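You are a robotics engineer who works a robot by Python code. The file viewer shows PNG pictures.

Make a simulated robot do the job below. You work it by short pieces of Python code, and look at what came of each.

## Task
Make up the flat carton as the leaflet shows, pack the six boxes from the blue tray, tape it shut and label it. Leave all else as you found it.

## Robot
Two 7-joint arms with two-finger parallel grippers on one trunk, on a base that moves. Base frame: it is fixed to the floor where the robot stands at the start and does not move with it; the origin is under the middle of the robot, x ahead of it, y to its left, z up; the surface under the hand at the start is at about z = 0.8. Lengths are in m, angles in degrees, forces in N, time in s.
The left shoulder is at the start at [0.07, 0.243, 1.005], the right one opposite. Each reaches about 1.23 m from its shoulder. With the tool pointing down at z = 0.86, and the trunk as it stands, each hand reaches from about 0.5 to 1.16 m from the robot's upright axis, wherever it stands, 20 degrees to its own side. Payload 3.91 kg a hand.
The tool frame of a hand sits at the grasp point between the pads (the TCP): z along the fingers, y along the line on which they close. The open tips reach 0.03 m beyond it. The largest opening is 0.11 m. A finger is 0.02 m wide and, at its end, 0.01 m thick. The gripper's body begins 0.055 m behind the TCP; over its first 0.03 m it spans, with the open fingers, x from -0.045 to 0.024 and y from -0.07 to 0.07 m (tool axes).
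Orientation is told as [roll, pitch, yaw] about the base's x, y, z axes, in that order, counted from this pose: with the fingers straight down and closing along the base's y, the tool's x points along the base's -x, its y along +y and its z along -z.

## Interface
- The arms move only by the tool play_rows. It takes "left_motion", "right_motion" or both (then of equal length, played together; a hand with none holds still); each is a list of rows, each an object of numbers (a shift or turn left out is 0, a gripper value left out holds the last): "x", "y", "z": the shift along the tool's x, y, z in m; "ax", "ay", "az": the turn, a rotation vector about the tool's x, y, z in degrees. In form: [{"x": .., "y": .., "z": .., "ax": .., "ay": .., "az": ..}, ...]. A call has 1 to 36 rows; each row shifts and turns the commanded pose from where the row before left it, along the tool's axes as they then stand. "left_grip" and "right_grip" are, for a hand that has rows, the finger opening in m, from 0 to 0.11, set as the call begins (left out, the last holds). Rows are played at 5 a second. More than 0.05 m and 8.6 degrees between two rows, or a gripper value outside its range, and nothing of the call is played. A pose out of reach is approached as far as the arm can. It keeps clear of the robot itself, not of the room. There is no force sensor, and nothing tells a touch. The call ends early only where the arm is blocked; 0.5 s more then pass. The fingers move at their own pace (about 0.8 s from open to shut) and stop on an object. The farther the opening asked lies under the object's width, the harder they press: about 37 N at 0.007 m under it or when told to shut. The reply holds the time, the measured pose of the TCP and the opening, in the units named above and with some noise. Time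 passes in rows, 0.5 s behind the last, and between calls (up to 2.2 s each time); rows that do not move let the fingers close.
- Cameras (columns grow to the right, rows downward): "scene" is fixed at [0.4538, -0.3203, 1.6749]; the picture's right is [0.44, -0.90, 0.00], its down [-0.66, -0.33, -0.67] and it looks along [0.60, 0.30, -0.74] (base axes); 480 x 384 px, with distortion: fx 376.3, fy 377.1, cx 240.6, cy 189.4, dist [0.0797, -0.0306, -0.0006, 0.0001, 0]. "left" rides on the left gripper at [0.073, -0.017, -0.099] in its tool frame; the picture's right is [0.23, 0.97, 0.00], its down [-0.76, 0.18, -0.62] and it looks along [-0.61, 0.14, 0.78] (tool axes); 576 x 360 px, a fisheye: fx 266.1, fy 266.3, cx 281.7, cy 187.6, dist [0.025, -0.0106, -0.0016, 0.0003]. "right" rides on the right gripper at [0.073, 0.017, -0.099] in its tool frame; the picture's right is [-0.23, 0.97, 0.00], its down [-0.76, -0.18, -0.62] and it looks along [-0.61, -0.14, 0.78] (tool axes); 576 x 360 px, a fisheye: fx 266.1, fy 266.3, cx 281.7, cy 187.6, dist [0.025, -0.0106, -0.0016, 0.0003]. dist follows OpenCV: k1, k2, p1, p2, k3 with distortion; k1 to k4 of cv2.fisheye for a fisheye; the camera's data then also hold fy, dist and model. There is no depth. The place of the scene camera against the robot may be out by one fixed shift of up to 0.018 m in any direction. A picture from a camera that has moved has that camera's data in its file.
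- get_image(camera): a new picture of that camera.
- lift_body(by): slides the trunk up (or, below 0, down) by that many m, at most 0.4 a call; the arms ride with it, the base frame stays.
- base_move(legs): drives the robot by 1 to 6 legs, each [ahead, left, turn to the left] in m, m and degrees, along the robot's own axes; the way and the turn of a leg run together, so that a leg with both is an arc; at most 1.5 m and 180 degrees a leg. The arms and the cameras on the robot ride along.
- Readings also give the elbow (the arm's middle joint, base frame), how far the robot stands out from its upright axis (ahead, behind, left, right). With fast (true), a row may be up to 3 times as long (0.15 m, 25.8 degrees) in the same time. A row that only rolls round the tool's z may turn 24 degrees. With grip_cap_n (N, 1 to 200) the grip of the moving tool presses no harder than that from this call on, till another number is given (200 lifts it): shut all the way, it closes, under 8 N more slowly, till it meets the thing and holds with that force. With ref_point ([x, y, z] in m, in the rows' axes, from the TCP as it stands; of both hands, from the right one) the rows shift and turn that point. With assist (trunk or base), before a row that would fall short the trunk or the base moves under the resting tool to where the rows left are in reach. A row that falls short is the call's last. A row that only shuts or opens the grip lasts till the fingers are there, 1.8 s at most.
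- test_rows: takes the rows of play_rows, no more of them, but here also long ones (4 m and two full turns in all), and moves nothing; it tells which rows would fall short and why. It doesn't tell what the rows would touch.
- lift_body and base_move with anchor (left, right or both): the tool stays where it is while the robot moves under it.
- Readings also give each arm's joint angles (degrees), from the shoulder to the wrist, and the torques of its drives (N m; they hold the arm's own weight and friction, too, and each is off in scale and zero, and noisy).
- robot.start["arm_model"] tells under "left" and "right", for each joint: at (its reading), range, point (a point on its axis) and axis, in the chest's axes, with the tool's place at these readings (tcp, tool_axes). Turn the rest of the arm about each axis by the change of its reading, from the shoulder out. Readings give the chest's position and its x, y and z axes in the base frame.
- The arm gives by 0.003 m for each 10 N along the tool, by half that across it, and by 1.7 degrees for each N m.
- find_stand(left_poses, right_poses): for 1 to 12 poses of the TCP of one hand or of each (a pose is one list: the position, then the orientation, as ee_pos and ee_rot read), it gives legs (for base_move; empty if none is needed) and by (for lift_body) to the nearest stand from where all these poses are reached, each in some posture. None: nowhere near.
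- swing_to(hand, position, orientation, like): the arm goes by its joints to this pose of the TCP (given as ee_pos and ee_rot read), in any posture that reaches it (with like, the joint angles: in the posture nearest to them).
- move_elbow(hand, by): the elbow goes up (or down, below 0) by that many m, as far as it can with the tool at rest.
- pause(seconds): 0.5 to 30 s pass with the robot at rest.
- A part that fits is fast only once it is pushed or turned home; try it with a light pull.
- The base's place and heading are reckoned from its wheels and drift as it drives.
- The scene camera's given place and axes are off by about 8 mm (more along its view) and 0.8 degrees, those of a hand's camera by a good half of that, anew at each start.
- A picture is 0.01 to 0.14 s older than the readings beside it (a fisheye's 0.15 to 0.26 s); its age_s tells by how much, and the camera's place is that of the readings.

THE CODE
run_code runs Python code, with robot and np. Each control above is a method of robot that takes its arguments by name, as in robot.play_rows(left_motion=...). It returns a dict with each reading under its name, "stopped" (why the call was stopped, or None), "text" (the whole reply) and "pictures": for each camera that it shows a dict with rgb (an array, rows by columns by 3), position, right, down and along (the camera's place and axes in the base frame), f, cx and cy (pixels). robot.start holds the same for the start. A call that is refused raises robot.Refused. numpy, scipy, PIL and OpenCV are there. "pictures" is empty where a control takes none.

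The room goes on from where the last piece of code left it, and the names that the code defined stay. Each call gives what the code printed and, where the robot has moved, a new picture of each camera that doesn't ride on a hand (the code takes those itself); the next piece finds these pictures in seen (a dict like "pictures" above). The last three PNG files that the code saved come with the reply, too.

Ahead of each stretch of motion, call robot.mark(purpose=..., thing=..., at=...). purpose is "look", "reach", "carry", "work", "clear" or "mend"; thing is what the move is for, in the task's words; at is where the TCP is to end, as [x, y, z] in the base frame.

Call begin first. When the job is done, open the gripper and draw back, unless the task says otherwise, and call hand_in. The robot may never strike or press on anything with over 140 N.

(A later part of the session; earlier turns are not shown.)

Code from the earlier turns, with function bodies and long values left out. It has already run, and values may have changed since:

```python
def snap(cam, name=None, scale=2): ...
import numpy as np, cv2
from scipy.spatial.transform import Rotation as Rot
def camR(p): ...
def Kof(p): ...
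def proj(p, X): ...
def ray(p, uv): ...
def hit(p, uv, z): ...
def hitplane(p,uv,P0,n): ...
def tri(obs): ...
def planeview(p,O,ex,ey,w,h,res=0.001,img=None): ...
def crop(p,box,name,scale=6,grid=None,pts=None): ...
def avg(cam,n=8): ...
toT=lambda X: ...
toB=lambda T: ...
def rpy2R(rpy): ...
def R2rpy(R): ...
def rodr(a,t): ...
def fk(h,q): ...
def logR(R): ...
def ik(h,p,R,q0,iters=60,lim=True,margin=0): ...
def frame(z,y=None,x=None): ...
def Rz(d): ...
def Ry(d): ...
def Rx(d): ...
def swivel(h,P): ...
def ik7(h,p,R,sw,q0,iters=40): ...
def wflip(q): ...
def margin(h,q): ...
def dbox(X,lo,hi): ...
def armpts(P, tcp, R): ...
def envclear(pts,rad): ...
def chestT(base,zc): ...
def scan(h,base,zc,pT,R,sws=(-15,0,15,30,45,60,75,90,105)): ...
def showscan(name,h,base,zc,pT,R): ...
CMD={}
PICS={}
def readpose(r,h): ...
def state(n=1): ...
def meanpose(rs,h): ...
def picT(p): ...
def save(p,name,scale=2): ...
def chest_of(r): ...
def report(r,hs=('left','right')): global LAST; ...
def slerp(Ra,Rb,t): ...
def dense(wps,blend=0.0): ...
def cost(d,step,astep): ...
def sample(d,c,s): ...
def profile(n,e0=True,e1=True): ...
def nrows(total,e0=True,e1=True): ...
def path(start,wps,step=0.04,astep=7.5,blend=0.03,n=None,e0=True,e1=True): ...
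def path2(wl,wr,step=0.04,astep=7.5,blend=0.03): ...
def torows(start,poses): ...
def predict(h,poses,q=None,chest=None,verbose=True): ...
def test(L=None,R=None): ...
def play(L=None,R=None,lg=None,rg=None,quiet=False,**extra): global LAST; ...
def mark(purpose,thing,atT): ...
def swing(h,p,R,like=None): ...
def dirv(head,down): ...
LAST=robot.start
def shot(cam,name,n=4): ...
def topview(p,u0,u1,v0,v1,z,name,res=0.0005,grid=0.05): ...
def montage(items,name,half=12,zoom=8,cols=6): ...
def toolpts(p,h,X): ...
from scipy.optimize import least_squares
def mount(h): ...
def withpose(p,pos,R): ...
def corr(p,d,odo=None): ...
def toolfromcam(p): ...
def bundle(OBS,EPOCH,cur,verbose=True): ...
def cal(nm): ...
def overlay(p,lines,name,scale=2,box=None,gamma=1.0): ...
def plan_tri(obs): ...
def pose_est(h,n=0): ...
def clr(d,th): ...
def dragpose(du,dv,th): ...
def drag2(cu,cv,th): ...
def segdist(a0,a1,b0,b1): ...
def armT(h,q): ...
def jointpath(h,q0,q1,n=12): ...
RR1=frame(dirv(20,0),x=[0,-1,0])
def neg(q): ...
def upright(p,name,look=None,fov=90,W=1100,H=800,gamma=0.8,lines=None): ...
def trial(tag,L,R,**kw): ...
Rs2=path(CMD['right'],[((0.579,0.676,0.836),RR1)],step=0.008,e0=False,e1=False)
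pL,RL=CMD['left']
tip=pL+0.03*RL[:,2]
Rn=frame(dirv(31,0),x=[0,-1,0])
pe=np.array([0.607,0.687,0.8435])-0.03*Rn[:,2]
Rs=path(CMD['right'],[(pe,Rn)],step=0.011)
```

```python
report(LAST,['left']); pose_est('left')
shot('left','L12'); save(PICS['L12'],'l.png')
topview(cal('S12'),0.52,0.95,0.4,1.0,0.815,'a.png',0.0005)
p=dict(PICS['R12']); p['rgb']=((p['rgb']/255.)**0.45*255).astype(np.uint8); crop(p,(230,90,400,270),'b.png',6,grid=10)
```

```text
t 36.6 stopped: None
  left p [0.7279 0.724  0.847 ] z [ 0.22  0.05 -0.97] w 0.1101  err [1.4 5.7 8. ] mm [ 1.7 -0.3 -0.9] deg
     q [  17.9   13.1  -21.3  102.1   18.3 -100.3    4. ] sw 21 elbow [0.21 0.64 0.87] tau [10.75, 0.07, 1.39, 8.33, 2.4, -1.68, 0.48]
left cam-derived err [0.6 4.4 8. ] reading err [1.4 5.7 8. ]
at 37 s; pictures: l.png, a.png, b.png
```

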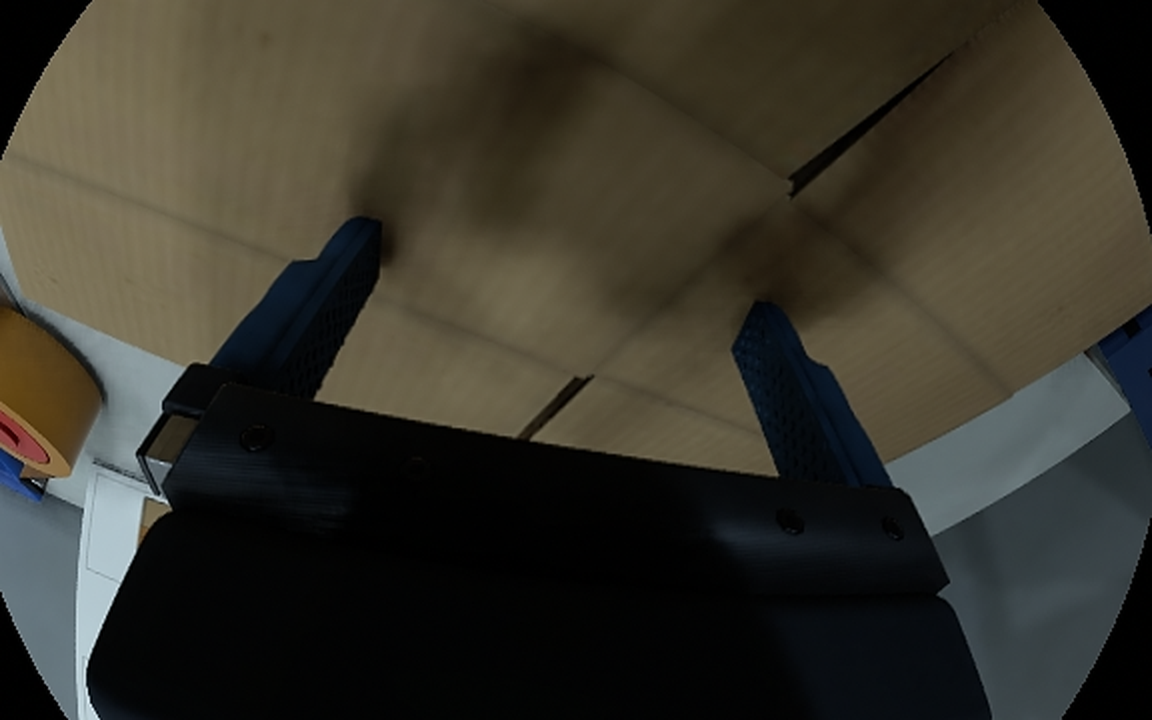

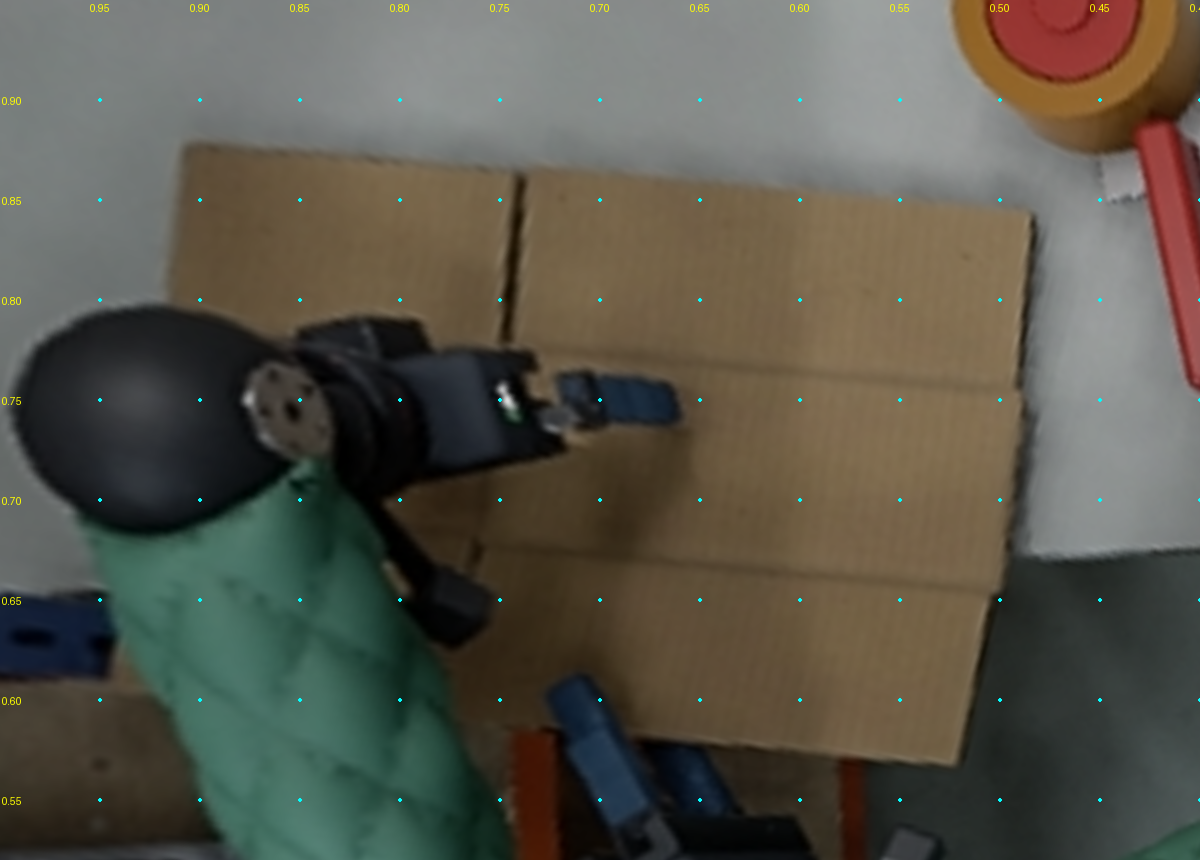

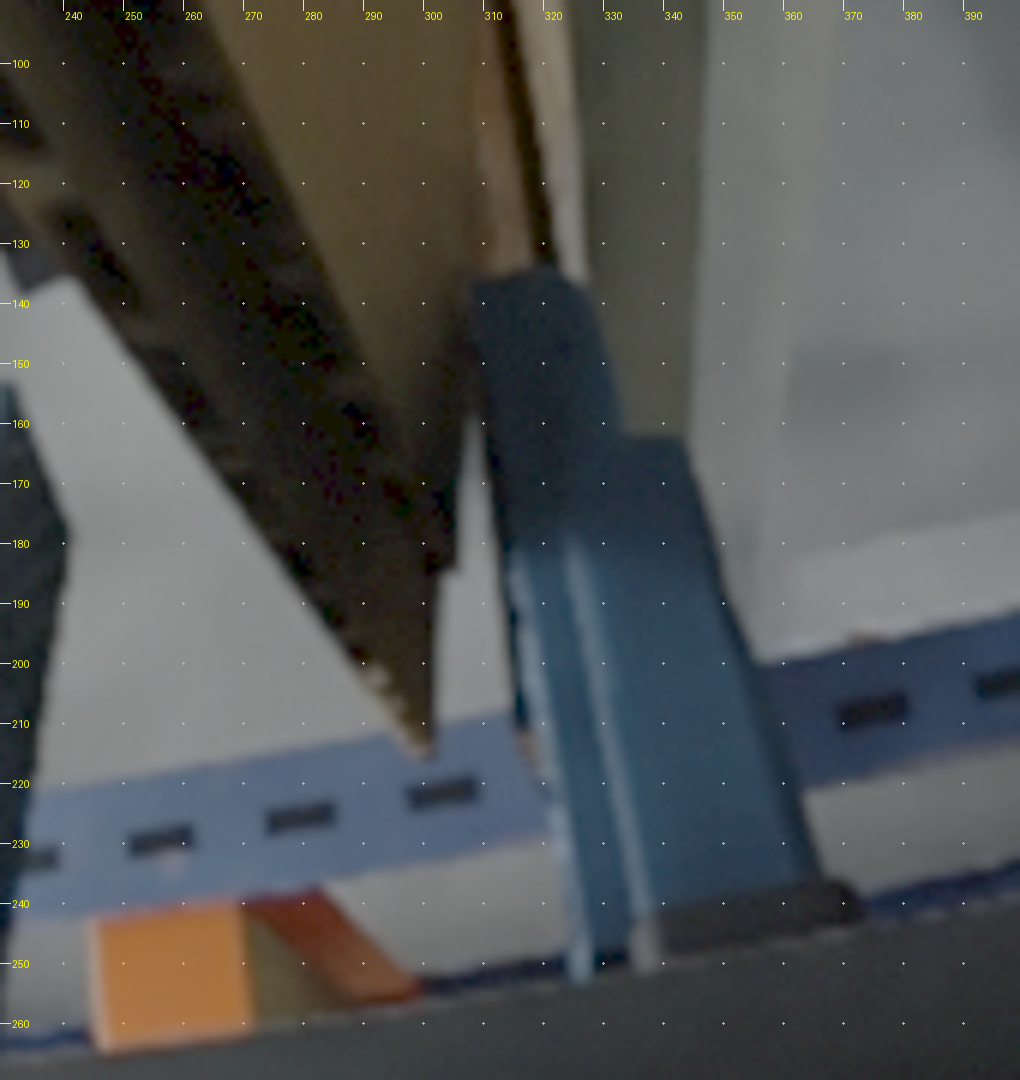

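```python
mark('mend','flat carton',(0.58,0.705,0.85))
r=robot.move_elbow(hand='left',by=0.08); report(r,['left'])
pL,RL=CMD['left']; pR,RR=CMD['right']
Ln=(pL+np.array([0,0,-0.003]),RL)
Rup=(pR+np.array([0.0,-0.008,0.010]),RR)
for hd in (31,35,38):
    Rn=frame(dirv(hd,0),x=[0,-1,0]); pe=np.array([0.608,0.716,pR[2]+0.010])-0.03*Rn[:,2]
    Rs=path(CMD['right'],[Rup],step=0.005)+path(Rup,[(pe,Rn)],step=0.01)
    trial('hd %d'%hd,[Ln]*len(Rs),Rs)
```

```text
t 37.9 stopped: None
  left p [0.7287 0.7221 0.8469] z [ 0.22  0.05 -0.97] w 0.1101  err [2.1 3.8 7.9] mm [ 1.7 -0.3 -0.7] deg
     q [ 28.9  29.5 -42.9 102.1  35.6 -90.7  22.9] sw 47 elbow [0.19 0.79 0.96] tau [14.96, 7.37, 4.84, 9.21, 2.28, -0.61, 0.44]
hd 31 every row is in reach
hd 35 every row is in reach
hd 38 every row is in reach
at 38 s; pictures: scene
```

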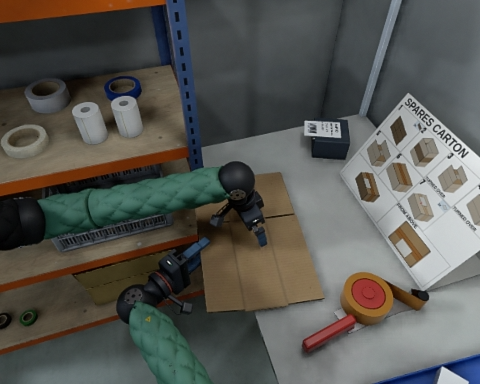

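```python
Rs=path(CMD['right'],[(pR+np.array([0,-0.007,0.0]),RR),Rup],step=0.005,blend=0.003)
play(L=[Ln]*len(Rs),R=Rs); pose_est('right'); pose_est('left')
shot('right','R13'); Q=upright(cal('R13'),'a.png',look=(0.6,0.68,0.82),fov=60,gamma=0.45,lines=[[(0.585,0.686,0.803),(0.608,0.92,0.803)]])
```

```text
t 39.1 stopped: None
  left p [0.7285 0.7203 0.8505] z [ 0.22  0.06 -0.97] w 0.1097  err [ 2.   2.  14.5] mm [ 2.2 -0.4 -0.3] deg
     q [ 29.   29.3 -43.1 102.5  35.  -91.2  23.6] sw 46 elbow [0.2  0.79 0.95] tau [10.43, 14.78, 4.78, 0.19, 1.09, -1.27, 0.39]
  right p [0.5802 0.6653 0.8505] z [ 0.85  0.52 -0.01] w 0.0422  err [-1.1  1.8 -3. ] mm [-0.2  0.8  0.3] deg
     q [ 24.4  11.1 -81.2  98.5 -63.5 -82.3  -1. ] sw 38 elbow [0.6  0.1  0.88] tau [23.92, -12.9, 12.69, 19.51, -3.45, -0.63, -0.2]
right cam-derived err [ 0.2  1.3 -4. ] reading err [-1.1  1.8 -3. ]
left cam-derived err [ 2.6  1.1 14.3] reading err [ 2.   2.  14.5]
at 39 s; pictures: scene, a.png
```

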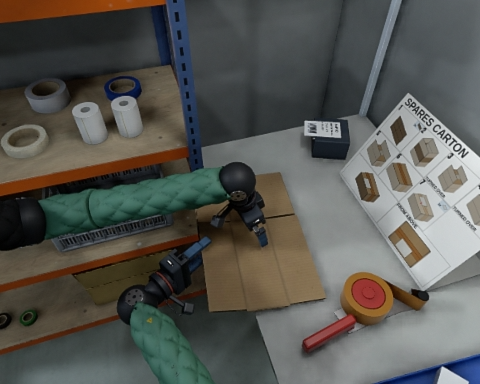

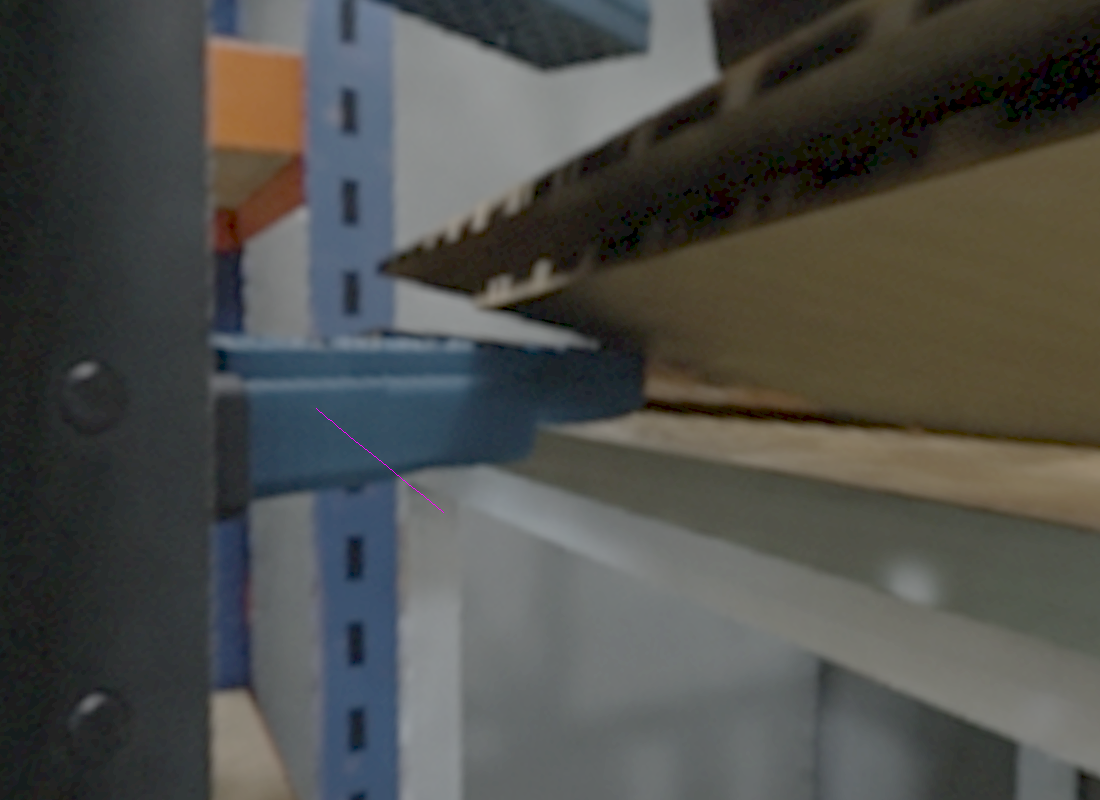

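```python
topview(cal('L3'),0.66,1.0,0.59,1.09,0.8115,'a.png',0.00035,grid=0.02)
shot('left','L13'); shot('scene','S13')
p=dict(PICS['R13']); p['rgb']=((p['rgb']/255.)**0.45*255).astype(np.uint8); crop(p,(130,0,400,260),'b.png',4,grid=10)
crop(PICS['S13'],(185,165,335,320),'c.png',7,grid=10)
```

```text
at 39 s; pictures: a.png, b.png, c.png
```

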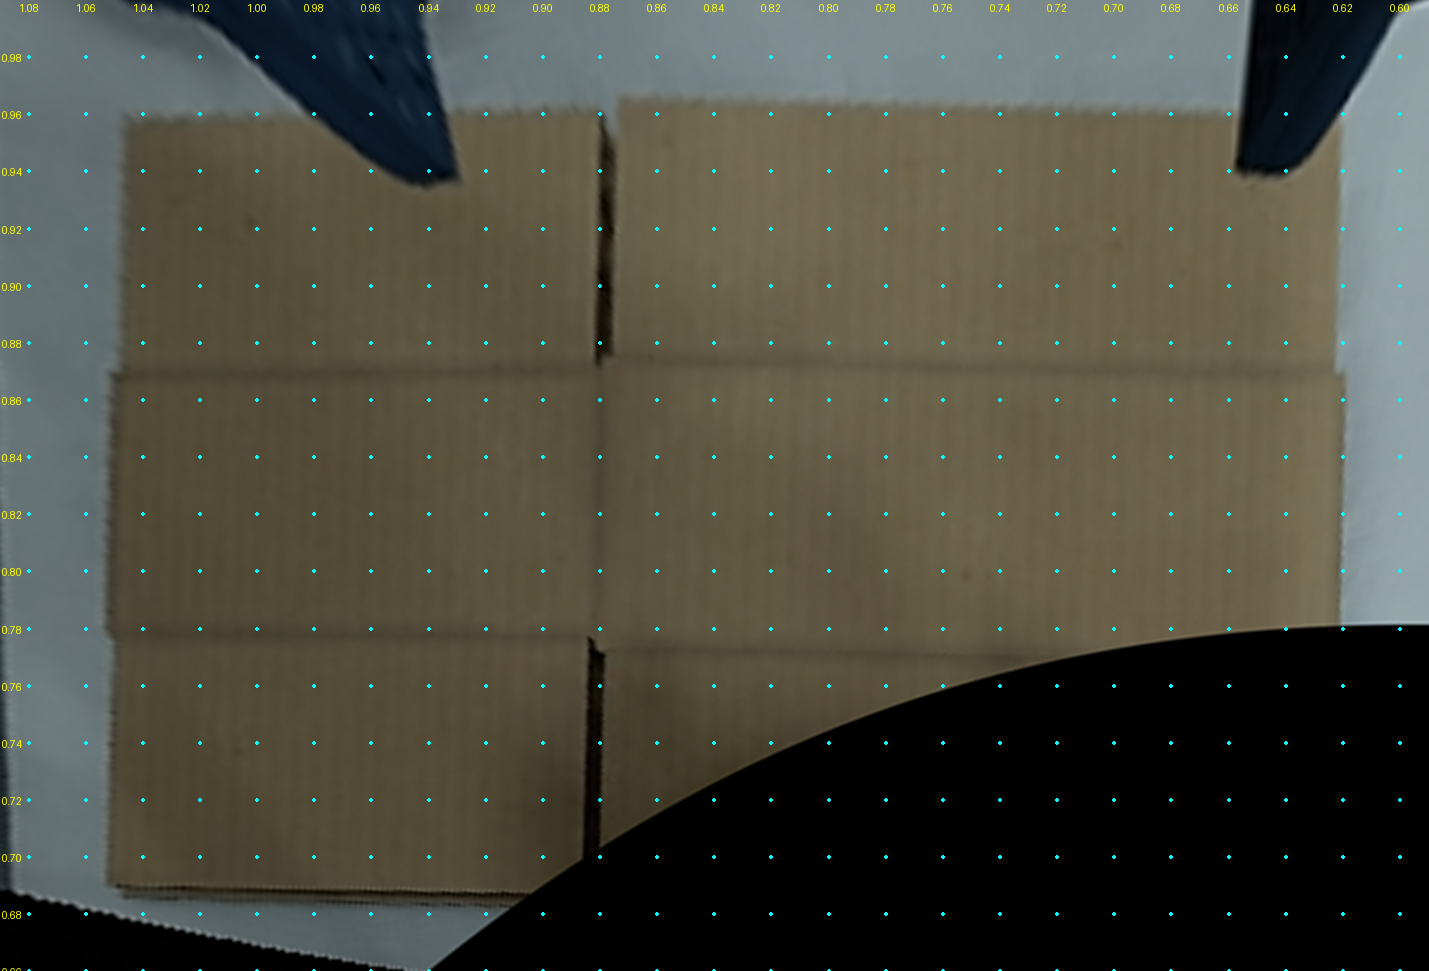

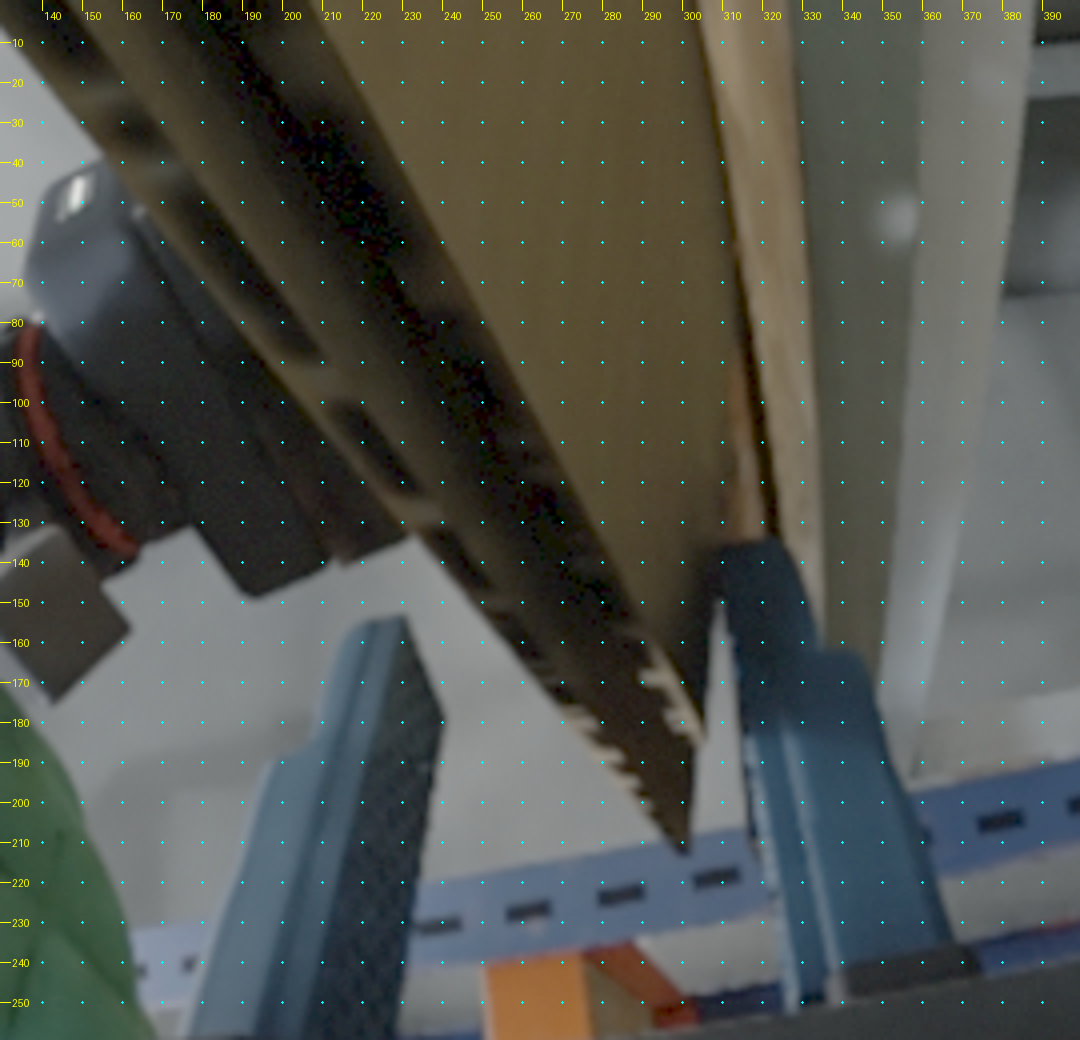

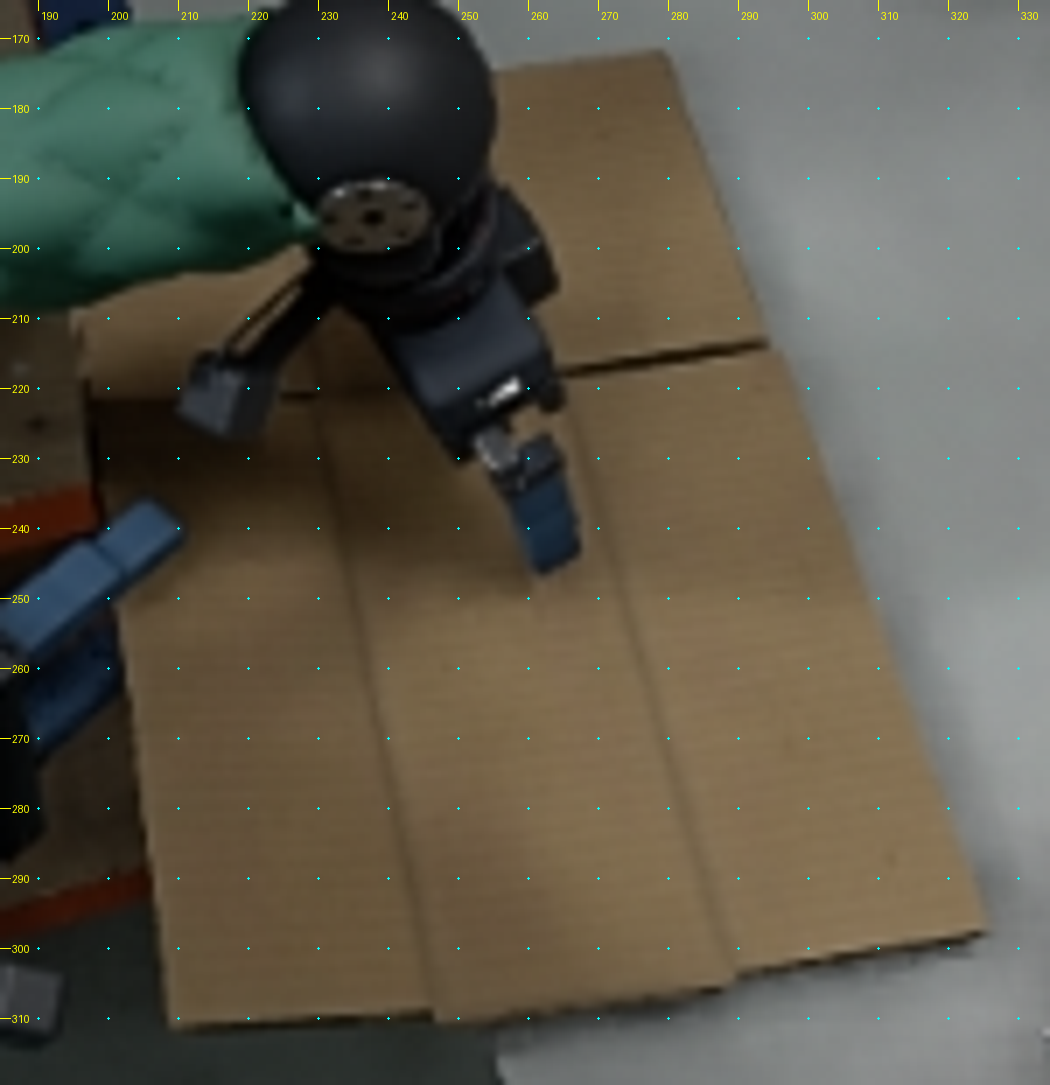

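```python
src6 = r'''
CL,CW,HL,HS,FL_,TK,INS=0.260,0.175,0.103,0.0945,0.090,0.003,0.003
FLAPS=['A+','B+','C+','D+','A-','B-','C-','D-']
def cgeom(m):
    # m: dict(c=centre, R=[ea,eb,h], al=angle deg, f={flap:deg}); returns named points
    al=np.radians(m['al']); L=m.get('L',CL); W=m.get('W',CW)
    w=np.array([np.cos(al),np.sin(al),0])*W; l=np.array([L,0,0.])
    Q=np.array([0*l,l,l+w,w])-(l+w)/2; h=np.array([0,0,1.]); P={}
    for i,n in enumerate('ABCD'):
        a,b=Q[i],Q[(i+1)%4]; e=(b-a)/np.linalg.norm(b-a); nin=np.cross(h,e); H=HL if n in 'AC' else HS
        for s,sg in (('+',1),('-',-1)):
            ph=np.radians(m['f'].get(n+s,0)); d=sg*h*np.cos(ph)+nin*np.sin(ph); nf=nin*np.cos(ph)-sg*h*np.sin(ph)
            for k,(q,qi) in enumerate(((a,a+e*INS),(b,b-e*INS))):
                for suf,t in (('',-TK/2),('i',TK/2),('m',0)):
                    P[n+s+'h%d'%k+suf]=q+sg*h*H/2+nin*t
                    P[n+s+'r%d'%k+suf]=qi+sg*h*H/2+nf*t
                    P[n+s+'%d'%k+suf]=qi+sg*h*H/2+d*FL_+nf*t
    return {k:m['R']@v+m['c'] for k,v in P.items()}
def clines(m,flaps=FLAPS):
    P=cgeom(m); out=[]
    for n in 'ABCD': out.append(([P[n+'+h0'],P[n+'+h1'],P[n+'-h1'],P[n+'-h0'],P[n+'+h0']],(0,255,0)))
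    for f in flaps: out.append(([P[f+'r0'],P[f+'0'],P[f+'1'],P[f+'r1']],(255,0,255) if f[0] in 'AC' else (0,255,255)))
    return out
def cfit(m0,obs,free,prior=None,verbose=True,sig=dict()):
    # free: list of 'x','y','z','rx','ry','rz','al','L','W' or flap names
    def build(x):
        m=dict(m0); m['f']=dict(m0['f']); d=dict(zip(free,x))
        m['c']=m0['c']+np.array([d.get(k,0) for k in 'xyz'])*0.001
        m['R']=Rot.from_rotvec(np.radians([d.get(k,0) for k in ('rx','ry','rz')])).as_matrix()@m0['R']
        m['al']=m0['al']+d.get('al',0); m['L']=m0.get('L',CL)+d.get('L',0)*0.001; m['W']=m0.get('W',CW)+d.get('W',0)*0.001
        for f in FLAPS: m['f'][f]=m0['f'].get(f,0)+d.get(f,0)
        return m
    def res(x,det=False):
        P=cgeom(build(x)); r=[]; dd=[]
        for p,k,uv in obs:
            if isinstance(k,str): e=proj(p,P[k])-uv
            else:
                n=np.cross(P[k[0]]-p['position'],P[k[1]]-p['position']); e=np.array([ray(p,uv)@n/np.linalg.norm(n)*p['f']])
            r.append(e); dd.append('%s:%.1f'%(k if isinstance(k,str) else '/'.join(k),np.linalg.norm(e)))
        if det: return dd
        r.append(np.array([v/sig.get(k,40.) for k,v in zip(free,x)]))
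        if prior: r.append(np.atleast_1d(prior(build(x),P)))
        return np.concatenate(r)
    s=least_squares(res,np.zeros(len(free)),loss='soft_l1',f_scale=1.5); m=build(s.x)
    if verbose:
        sd=np.sqrt(np.diag(np.linalg.inv(s.jac.T@s.jac)))
        print(' '.join(res(s.x,True))); print(' '.join('%s %.1f(%.1f)'%t for t in zip(free,s.x,sd)))
        print('c',m['c'].round(4),'ea',m['R'][:,0].round(3),'h',m['R'][:,2].round(3),'al %.1f'%m['al'],{k:round(float(v),1) for k,v in m['f'].items()})
    return m
'''
open('lib6.py','w').write(src6); exec(src6)
M0=dict(c=np.array([0.722,0.70,0.807]),R=Rz(-5)@np.stack([[0,1,0],[0,0,-1],[-1,0,0]],1).astype(float),al=3.0,f={})
S=cal('S13'); R_=cal('R13'); L_=cal('L13')
obs=[(S,'A+0',(208.5,311.2)),(S,'A+h0',(247,310.3)),(S,'A-h0',(288.5,305)),(S,'A-0',(325.3,297.5)),(S,'A-1',(296,215)),(S,'B-1',(279,171.7)),(S,'A+1',(197.3,221.5)),
(R_,'A+1i',(302,213)),(R_,'D+0',(305.5,184.5)),(R_,('A+0','A+1'),(130,8)),(R_,('A+0','A+1'),(231,134)),(R_,('A+0','A+1'),(277,186)),(R_,('D+0','D+1'),(207,0)),(R_,('D+0','D+1'),(270,114))]
tipL=toolfromcam(PICS['L13']); tr=tipL[0]+tipL[1]@np.array([0.0095,-0.06,0.03]); print(tr)
def pri(m,P): 
    n=m['R'][:,1]; return [((tr-P['A+h0'])@n)/0.001,(P['C-h0'][2]-0.8)/0.002]
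M=cfit(M0,obs,['x','y','z','rx','ry','rz','A+','D+','A-','B-'],pri)
p=dict(R_); overlay(p,clines(M,['A+','B+','C+','D+']),'a.png',4,box=(130,0,430,260),gamma=0.45)
overlay(L_,clines(M),'b.png',2)
P=cgeom(M); print({k:P[k].round(4) for k in ['A+1i','B+0','C+1i','C+0i','D+0','D+1','A+h1','A-h1']})
```

```text
[0.7395724  0.66065866 0.81815171]
A+0:0.4 A+h0:1.2 A-h0:1.1 A-0:0.9 A-1:0.8 B-1:0.7 A+1:0.6 A+1i:1.3 D+0:2.0 A+0/A+1:0.1 A+0/A+1:0.9 A+0/A+1:1.8 D+0/D+1:0.6 D+0/D+1:0.2
x 5.0(0.6) y 9.3(1.3) z 8.0(1.4) rx 1.2(0.4) ry 10.6(2.7) rz -0.3(0.3) A+ -0.2(5.0) D+ -1.1(4.8) A- -10.8(4.9) B- -14.3(4.5)
c [0.727  0.7093 0.815 ] ea [0.092 0.996 0.004] h [-0.978  0.09   0.186] al 3.0 {'A+': -0.2, 'B+': 0.0, 'C+': 0.0, 'D+': -1.1, 'A-': -10.8, 'B-': -14.3, 'C-': 0.0, 'D-': 0.0}
{'A+1i': array([0.5929, 0.7614, 0.8447]), 'B+0': array([0.5981, 0.767 , 0.8465]), 'C+1i': array([0.5844, 0.6827, 0.8381]), 'C+0i': array([0.6078, 0.9356, 0.8391]), 'D+0': array([0.5872, 0.6762, 0.8328]), 'D+1': array([0.5732, 0.508 , 0.8408]), 'A+h1': array([0.6817, 0.7562, 0.8307]), 'A-h1': array([0.7825, 0.747 , 0.8116])}
at 39 s; pictures: a.png, b.png
```

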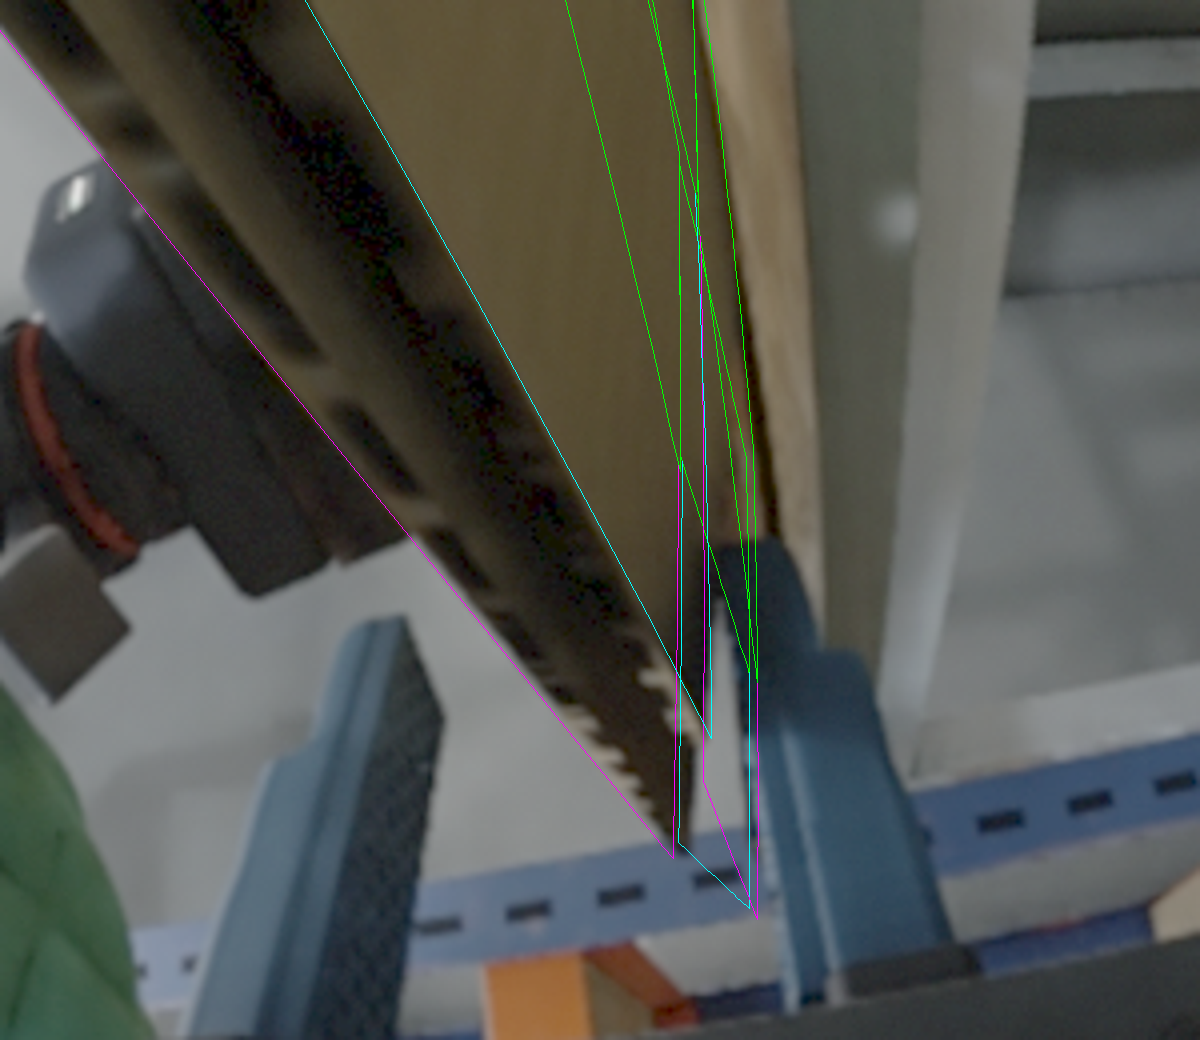

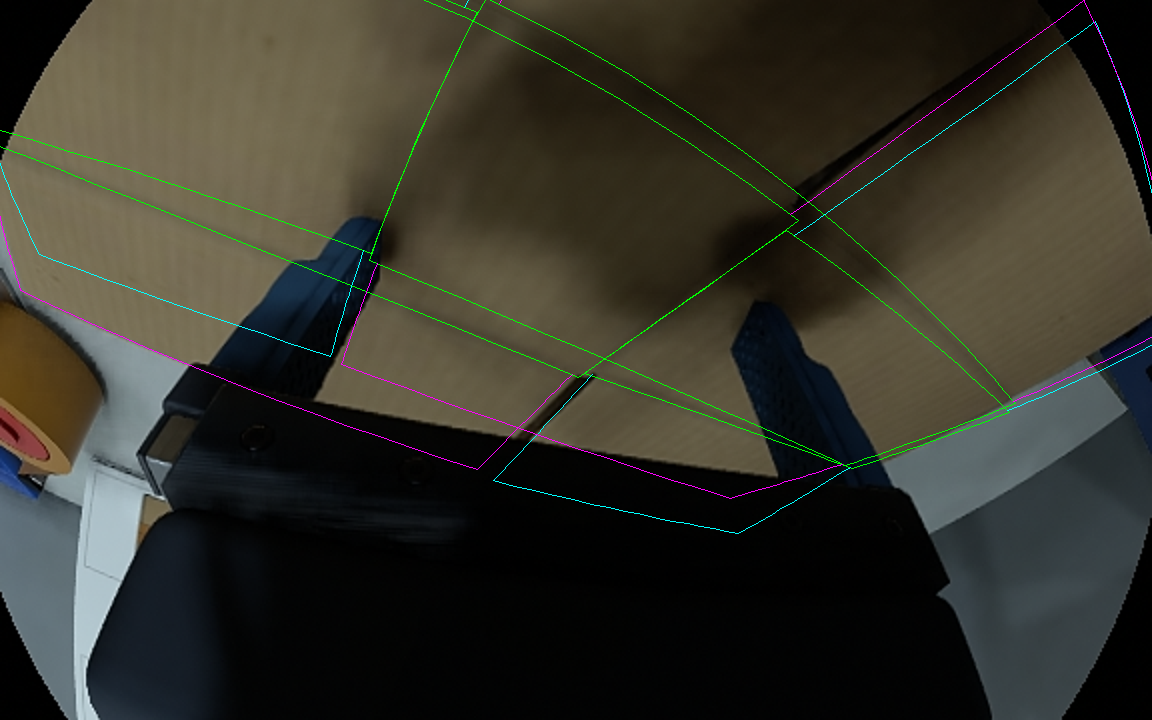

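```python
p=dict(PICS['L13']); p['rgb']=((p['rgb']/255.)**0.5*255).astype(np.uint8); crop(p,(240,0,576,240),'a.png',4,grid=20)
```

```text
at 39 s; pictures: a.png
```

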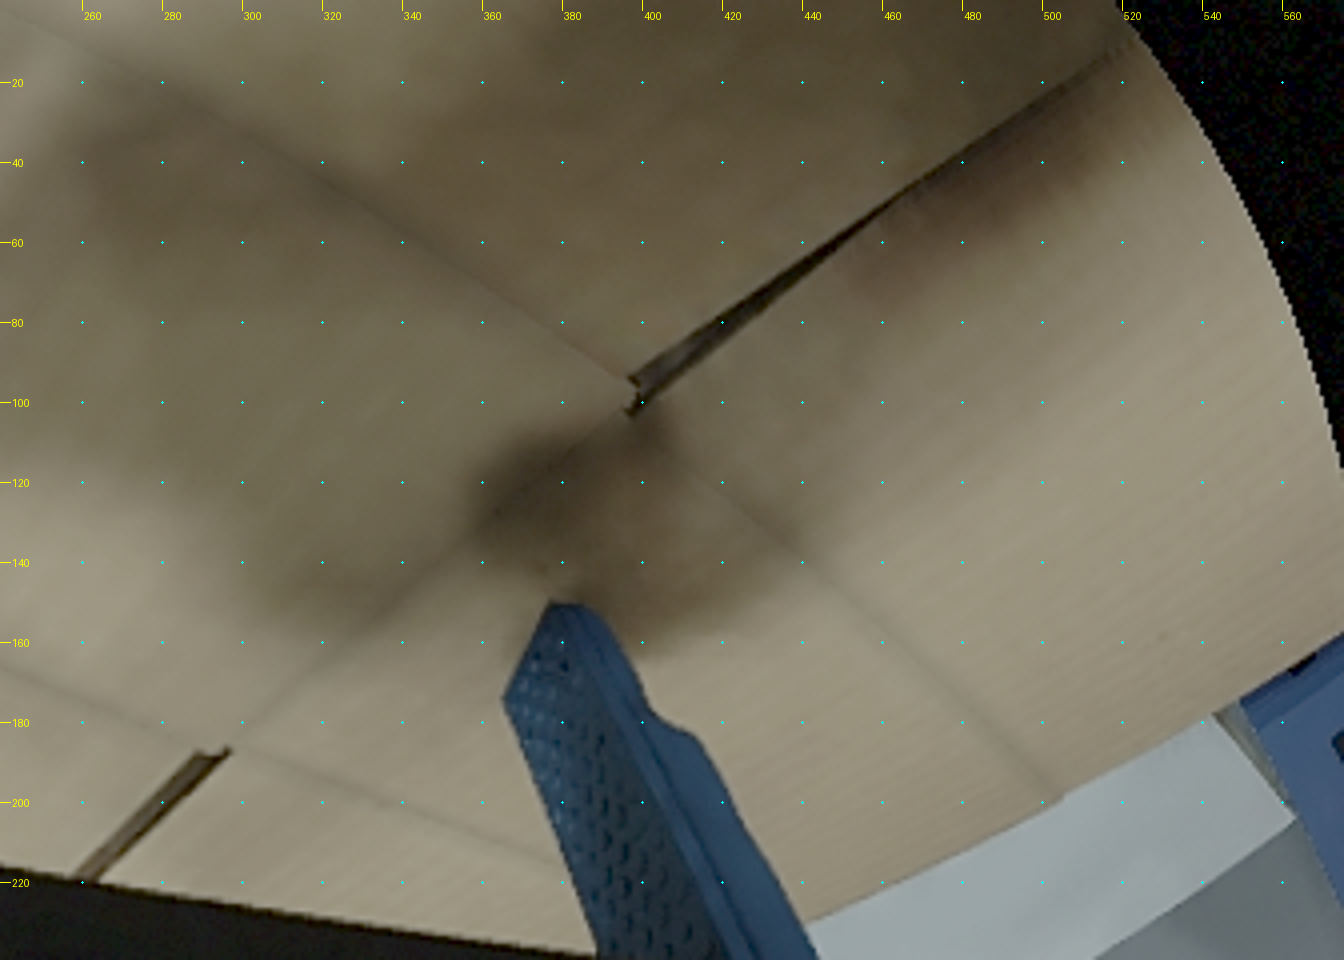

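```python
obs2=obs+[(L_,'A+r1',(395.8,93.5)),(L_,'B+r0',(397.5,103.7)),(L_,'A-r1',(289,187)),(L_,'B-r0',(297.5,187.3)),(L_,'B+h1',(505.5,199.5)),
(L_,('A+r1','A+1'),(515,12.5)),(L_,('A+r1','A+1'),(460,50.5)),(L_,('B+r0','B+0'),(440,68.5)),(L_,('A-r1','A-1'),(257,218.5)),(L_,('B-r0','B-0'),(264,220)),(L_,('B+r1','B+1'),(542,177.5))]
M=cfit(M,obs2,['x','y','z','rx','ry','rz','A+','D+','A-','B-','B+'],pri,sig={'B+':3})
overlay(R_,clines(M,['A+','B+','C+','D+']),'a.png',4,box=(130,0,430,260),gamma=0.45)
P=cgeom(M); print({k:P[k].round(4) for k in ['A+1i','B+0','C+1i','C+0i','D+0','D+1','A+h1','A-h1','C+h1i']})
pr_,Rr_=toolfromcam(PICS['R13']); print('lower finger tip',pr_+Rr_@np.array([0,0.021,0.03]),pr_+Rr_@np.array([0,0.031,0.03]),pr_+Rr_@np.array([-0.01,0.036,0.008]))
```

```text
A+0:0.7 A+h0:0.6 A-h0:1.0 A-0:0.5 A-1:0.9 B-1:0.8 A+1:0.5 A+1i:3.4 D+0:1.9 A+0/A+1:0.6 A+0/A+1:0.2 A+0/A+1:3.0 D+0/D+1:0.4 D+0/D+1:0.0 A+r1:0.8 B+r0:1.1 A-r1:1.4 B-r0:0.4 B+h1:1.9 A+r1/A+1:0.4 A+r1/A+1:0.5 B+r0/B+0:0.7 A-r1/A-1:0.4 B-r0/B-0:0.4 B+r1/B+1:0.9
x -2.1(0.3) y 0.2(0.4) z -2.6(0.5) rx -0.3(0.2) ry -4.9(0.5) rz 0.5(0.2) A+ -9.7(1.0) D+ 9.4(0.9) A- 5.4(1.9) B- 8.1(1.8) B+ -0.6(1.6)
c [0.725  0.7095 0.8124] ea [0.083 0.996 0.006] h [-0.991  0.082  0.101] al 3.0 {'A+': -9.9, 'B+': -0.6, 'C+': 0.0, 'D+': 8.3, 'A-': -5.4, 'B-': -6.2, 'C-': 0.0, 'D-': 0.0}
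{'A+1i': array([0.5909, 0.7603, 0.8452]), 'B+0': array([0.5934, 0.7663, 0.8333]), 'C+1i': array([0.5811, 0.6818, 0.8233]), 'C+0i': array([0.6023, 0.9349, 0.8248]), 'D+0': array([0.5866, 0.6758, 0.8329]), 'D+1': array([0.5734, 0.5075, 0.8407]), 'A+h1': array([0.6781, 0.7562, 0.8239]), 'A-h1': array([0.7802, 0.7477, 0.8135]), 'C+h1i': array([0.6701, 0.6713, 0.8142])}
lower finger tip [0.60675048 0.68045249 0.82803877] [0.60659442 0.6804362  0.81804   ] [0.58253444 0.67747469 0.81341973]
at 39 s; pictures: a.png
```

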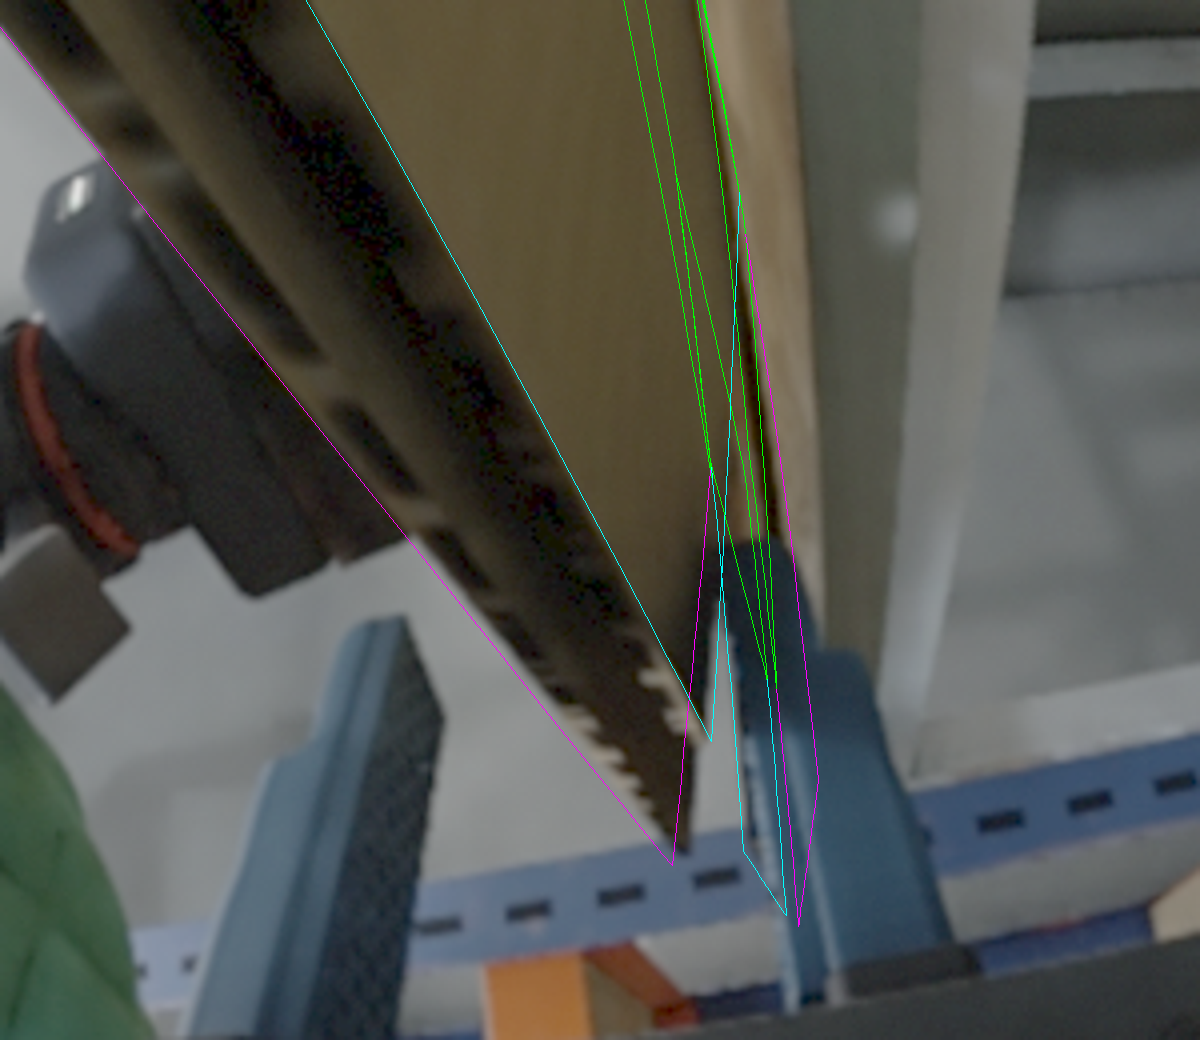

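```python
RR2=frame(dirv(20,0),x=[0,-1,0])
def tcp_from_corner(uv,z,R): 
    p=np.array([uv[0],uv[1],0])-R@np.array([0.0095,0,0.03]); p[2]=z; return p
zR=CMD['right'][0][2]-0.002
mark('work','flat carton',tcp_from_corner((0.584,0.645),zR,RR2))
Rs=path(CMD['right'],[(tcp_from_corner((0.590,0.645),zR,RR2),RR2)],step=0.008,astep=3)
play(R=Rs); pose_est('right')
shot('right','R14'); shot('left','L14'); shot('scene','S14')
Q=upright(cal('R14'),'a.png',look=(0.59,0.645,0.828),fov=40,gamma=0.45)
topview(cal('S14'),0.52,0.95,0.4,1.0,0.835,'b.png',0.0005)
```

```text
t 40.8 stopped: None
  right p [0.5571 0.6454 0.8505] z [ 0.94  0.35 -0.01] w 0.0415  err [-1.5  1.8 -1. ] mm [-0.1  0.5  0.2] deg
     q [ 21.    7.7 -79.9  97.  -68.  -92.8  -2.8] sw 32 elbow [0.56 0.11 0.86] tau [19.85, -14.52, 9.92, 16.61, -2.63, -0.45, -0.11]
right cam-derived err [-1.6  2.  -1.9] reading err [-1.5  1.8 -1. ]
at 41 s; pictures: scene, a.png, b.png
```

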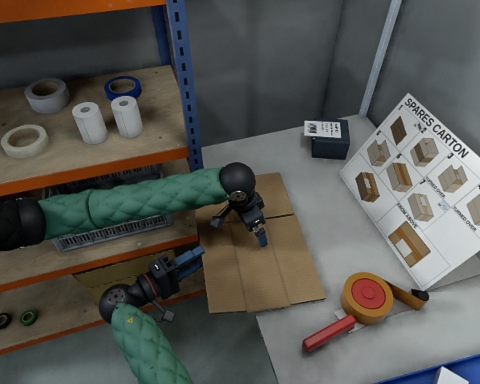

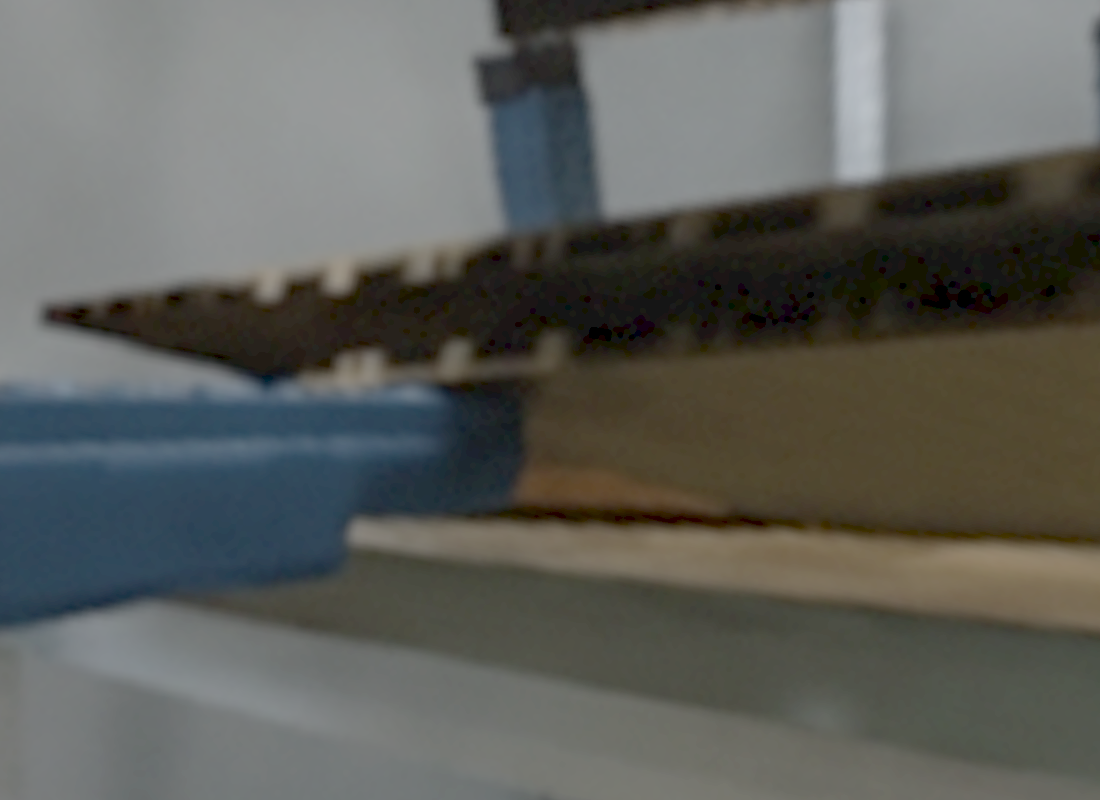

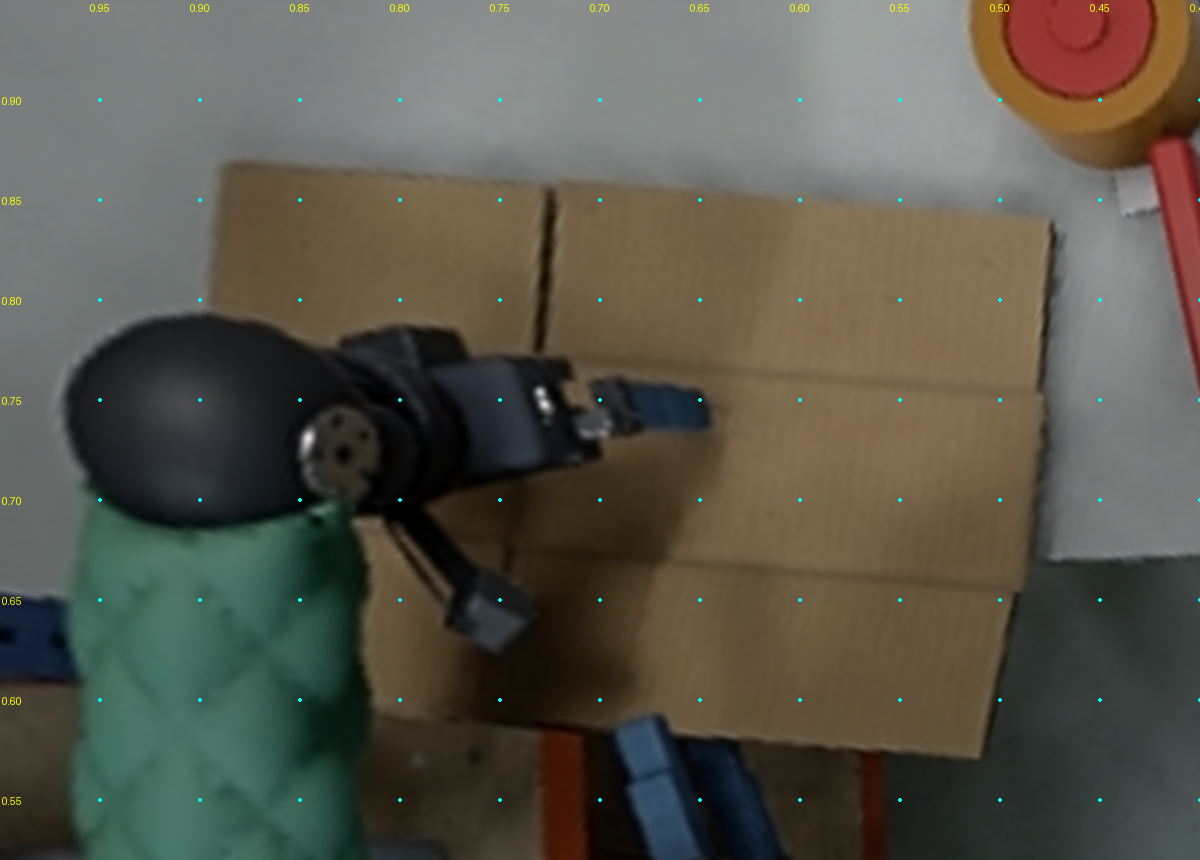

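```python
nb=Rz(-4.5)@np.array([-1.,0,0])
def roi(): 
    p=robot.get_image(camera='right')['pictures']['right']['rgb'].astype(float).mean(2)
    return cv2.GaussianBlur(p,(0,0),2)[20:130,200:340]
prev=roi()
for i in range(8):
    r=play(R=[(CMD['right'][0]+nb*0.0013,RR2)],quiet=True); cur=roi(); d=np.abs(cur-prev).mean(); prev=cur
    print(i,'diff %.2f'%d,r['right_gripper_width'],r['right_joint torques'][4],readpose(r,'left')[0][2].round(4),readpose(r,'right')[0].round(4))
    if d>4.5 or r['right_gripper_width']<0.0409: break
shot('right','R15'); Q=upright(cal('R15'),'a.png',look=(0.59,0.645,0.825),fov=50,gamma=0.45)
```

```text
0 diff 2.49 0.0415 -2.83 0.8484 [0.5554 0.6445 0.8504]
1 diff 1.40 0.0416 -2.78 0.8485 [0.5548 0.6453 0.8505]
2 diff 2.85 0.0416 -2.63 0.8482 [0.5527 0.644  0.8495]
3 diff 1.24 0.0413 -2.69 0.8482 [0.5523 0.6449 0.8493]
4 diff 3.96 0.0406 -1.77 0.844 [0.5497 0.6441 0.8516]
at 43 s; pictures: scene, a.png
```

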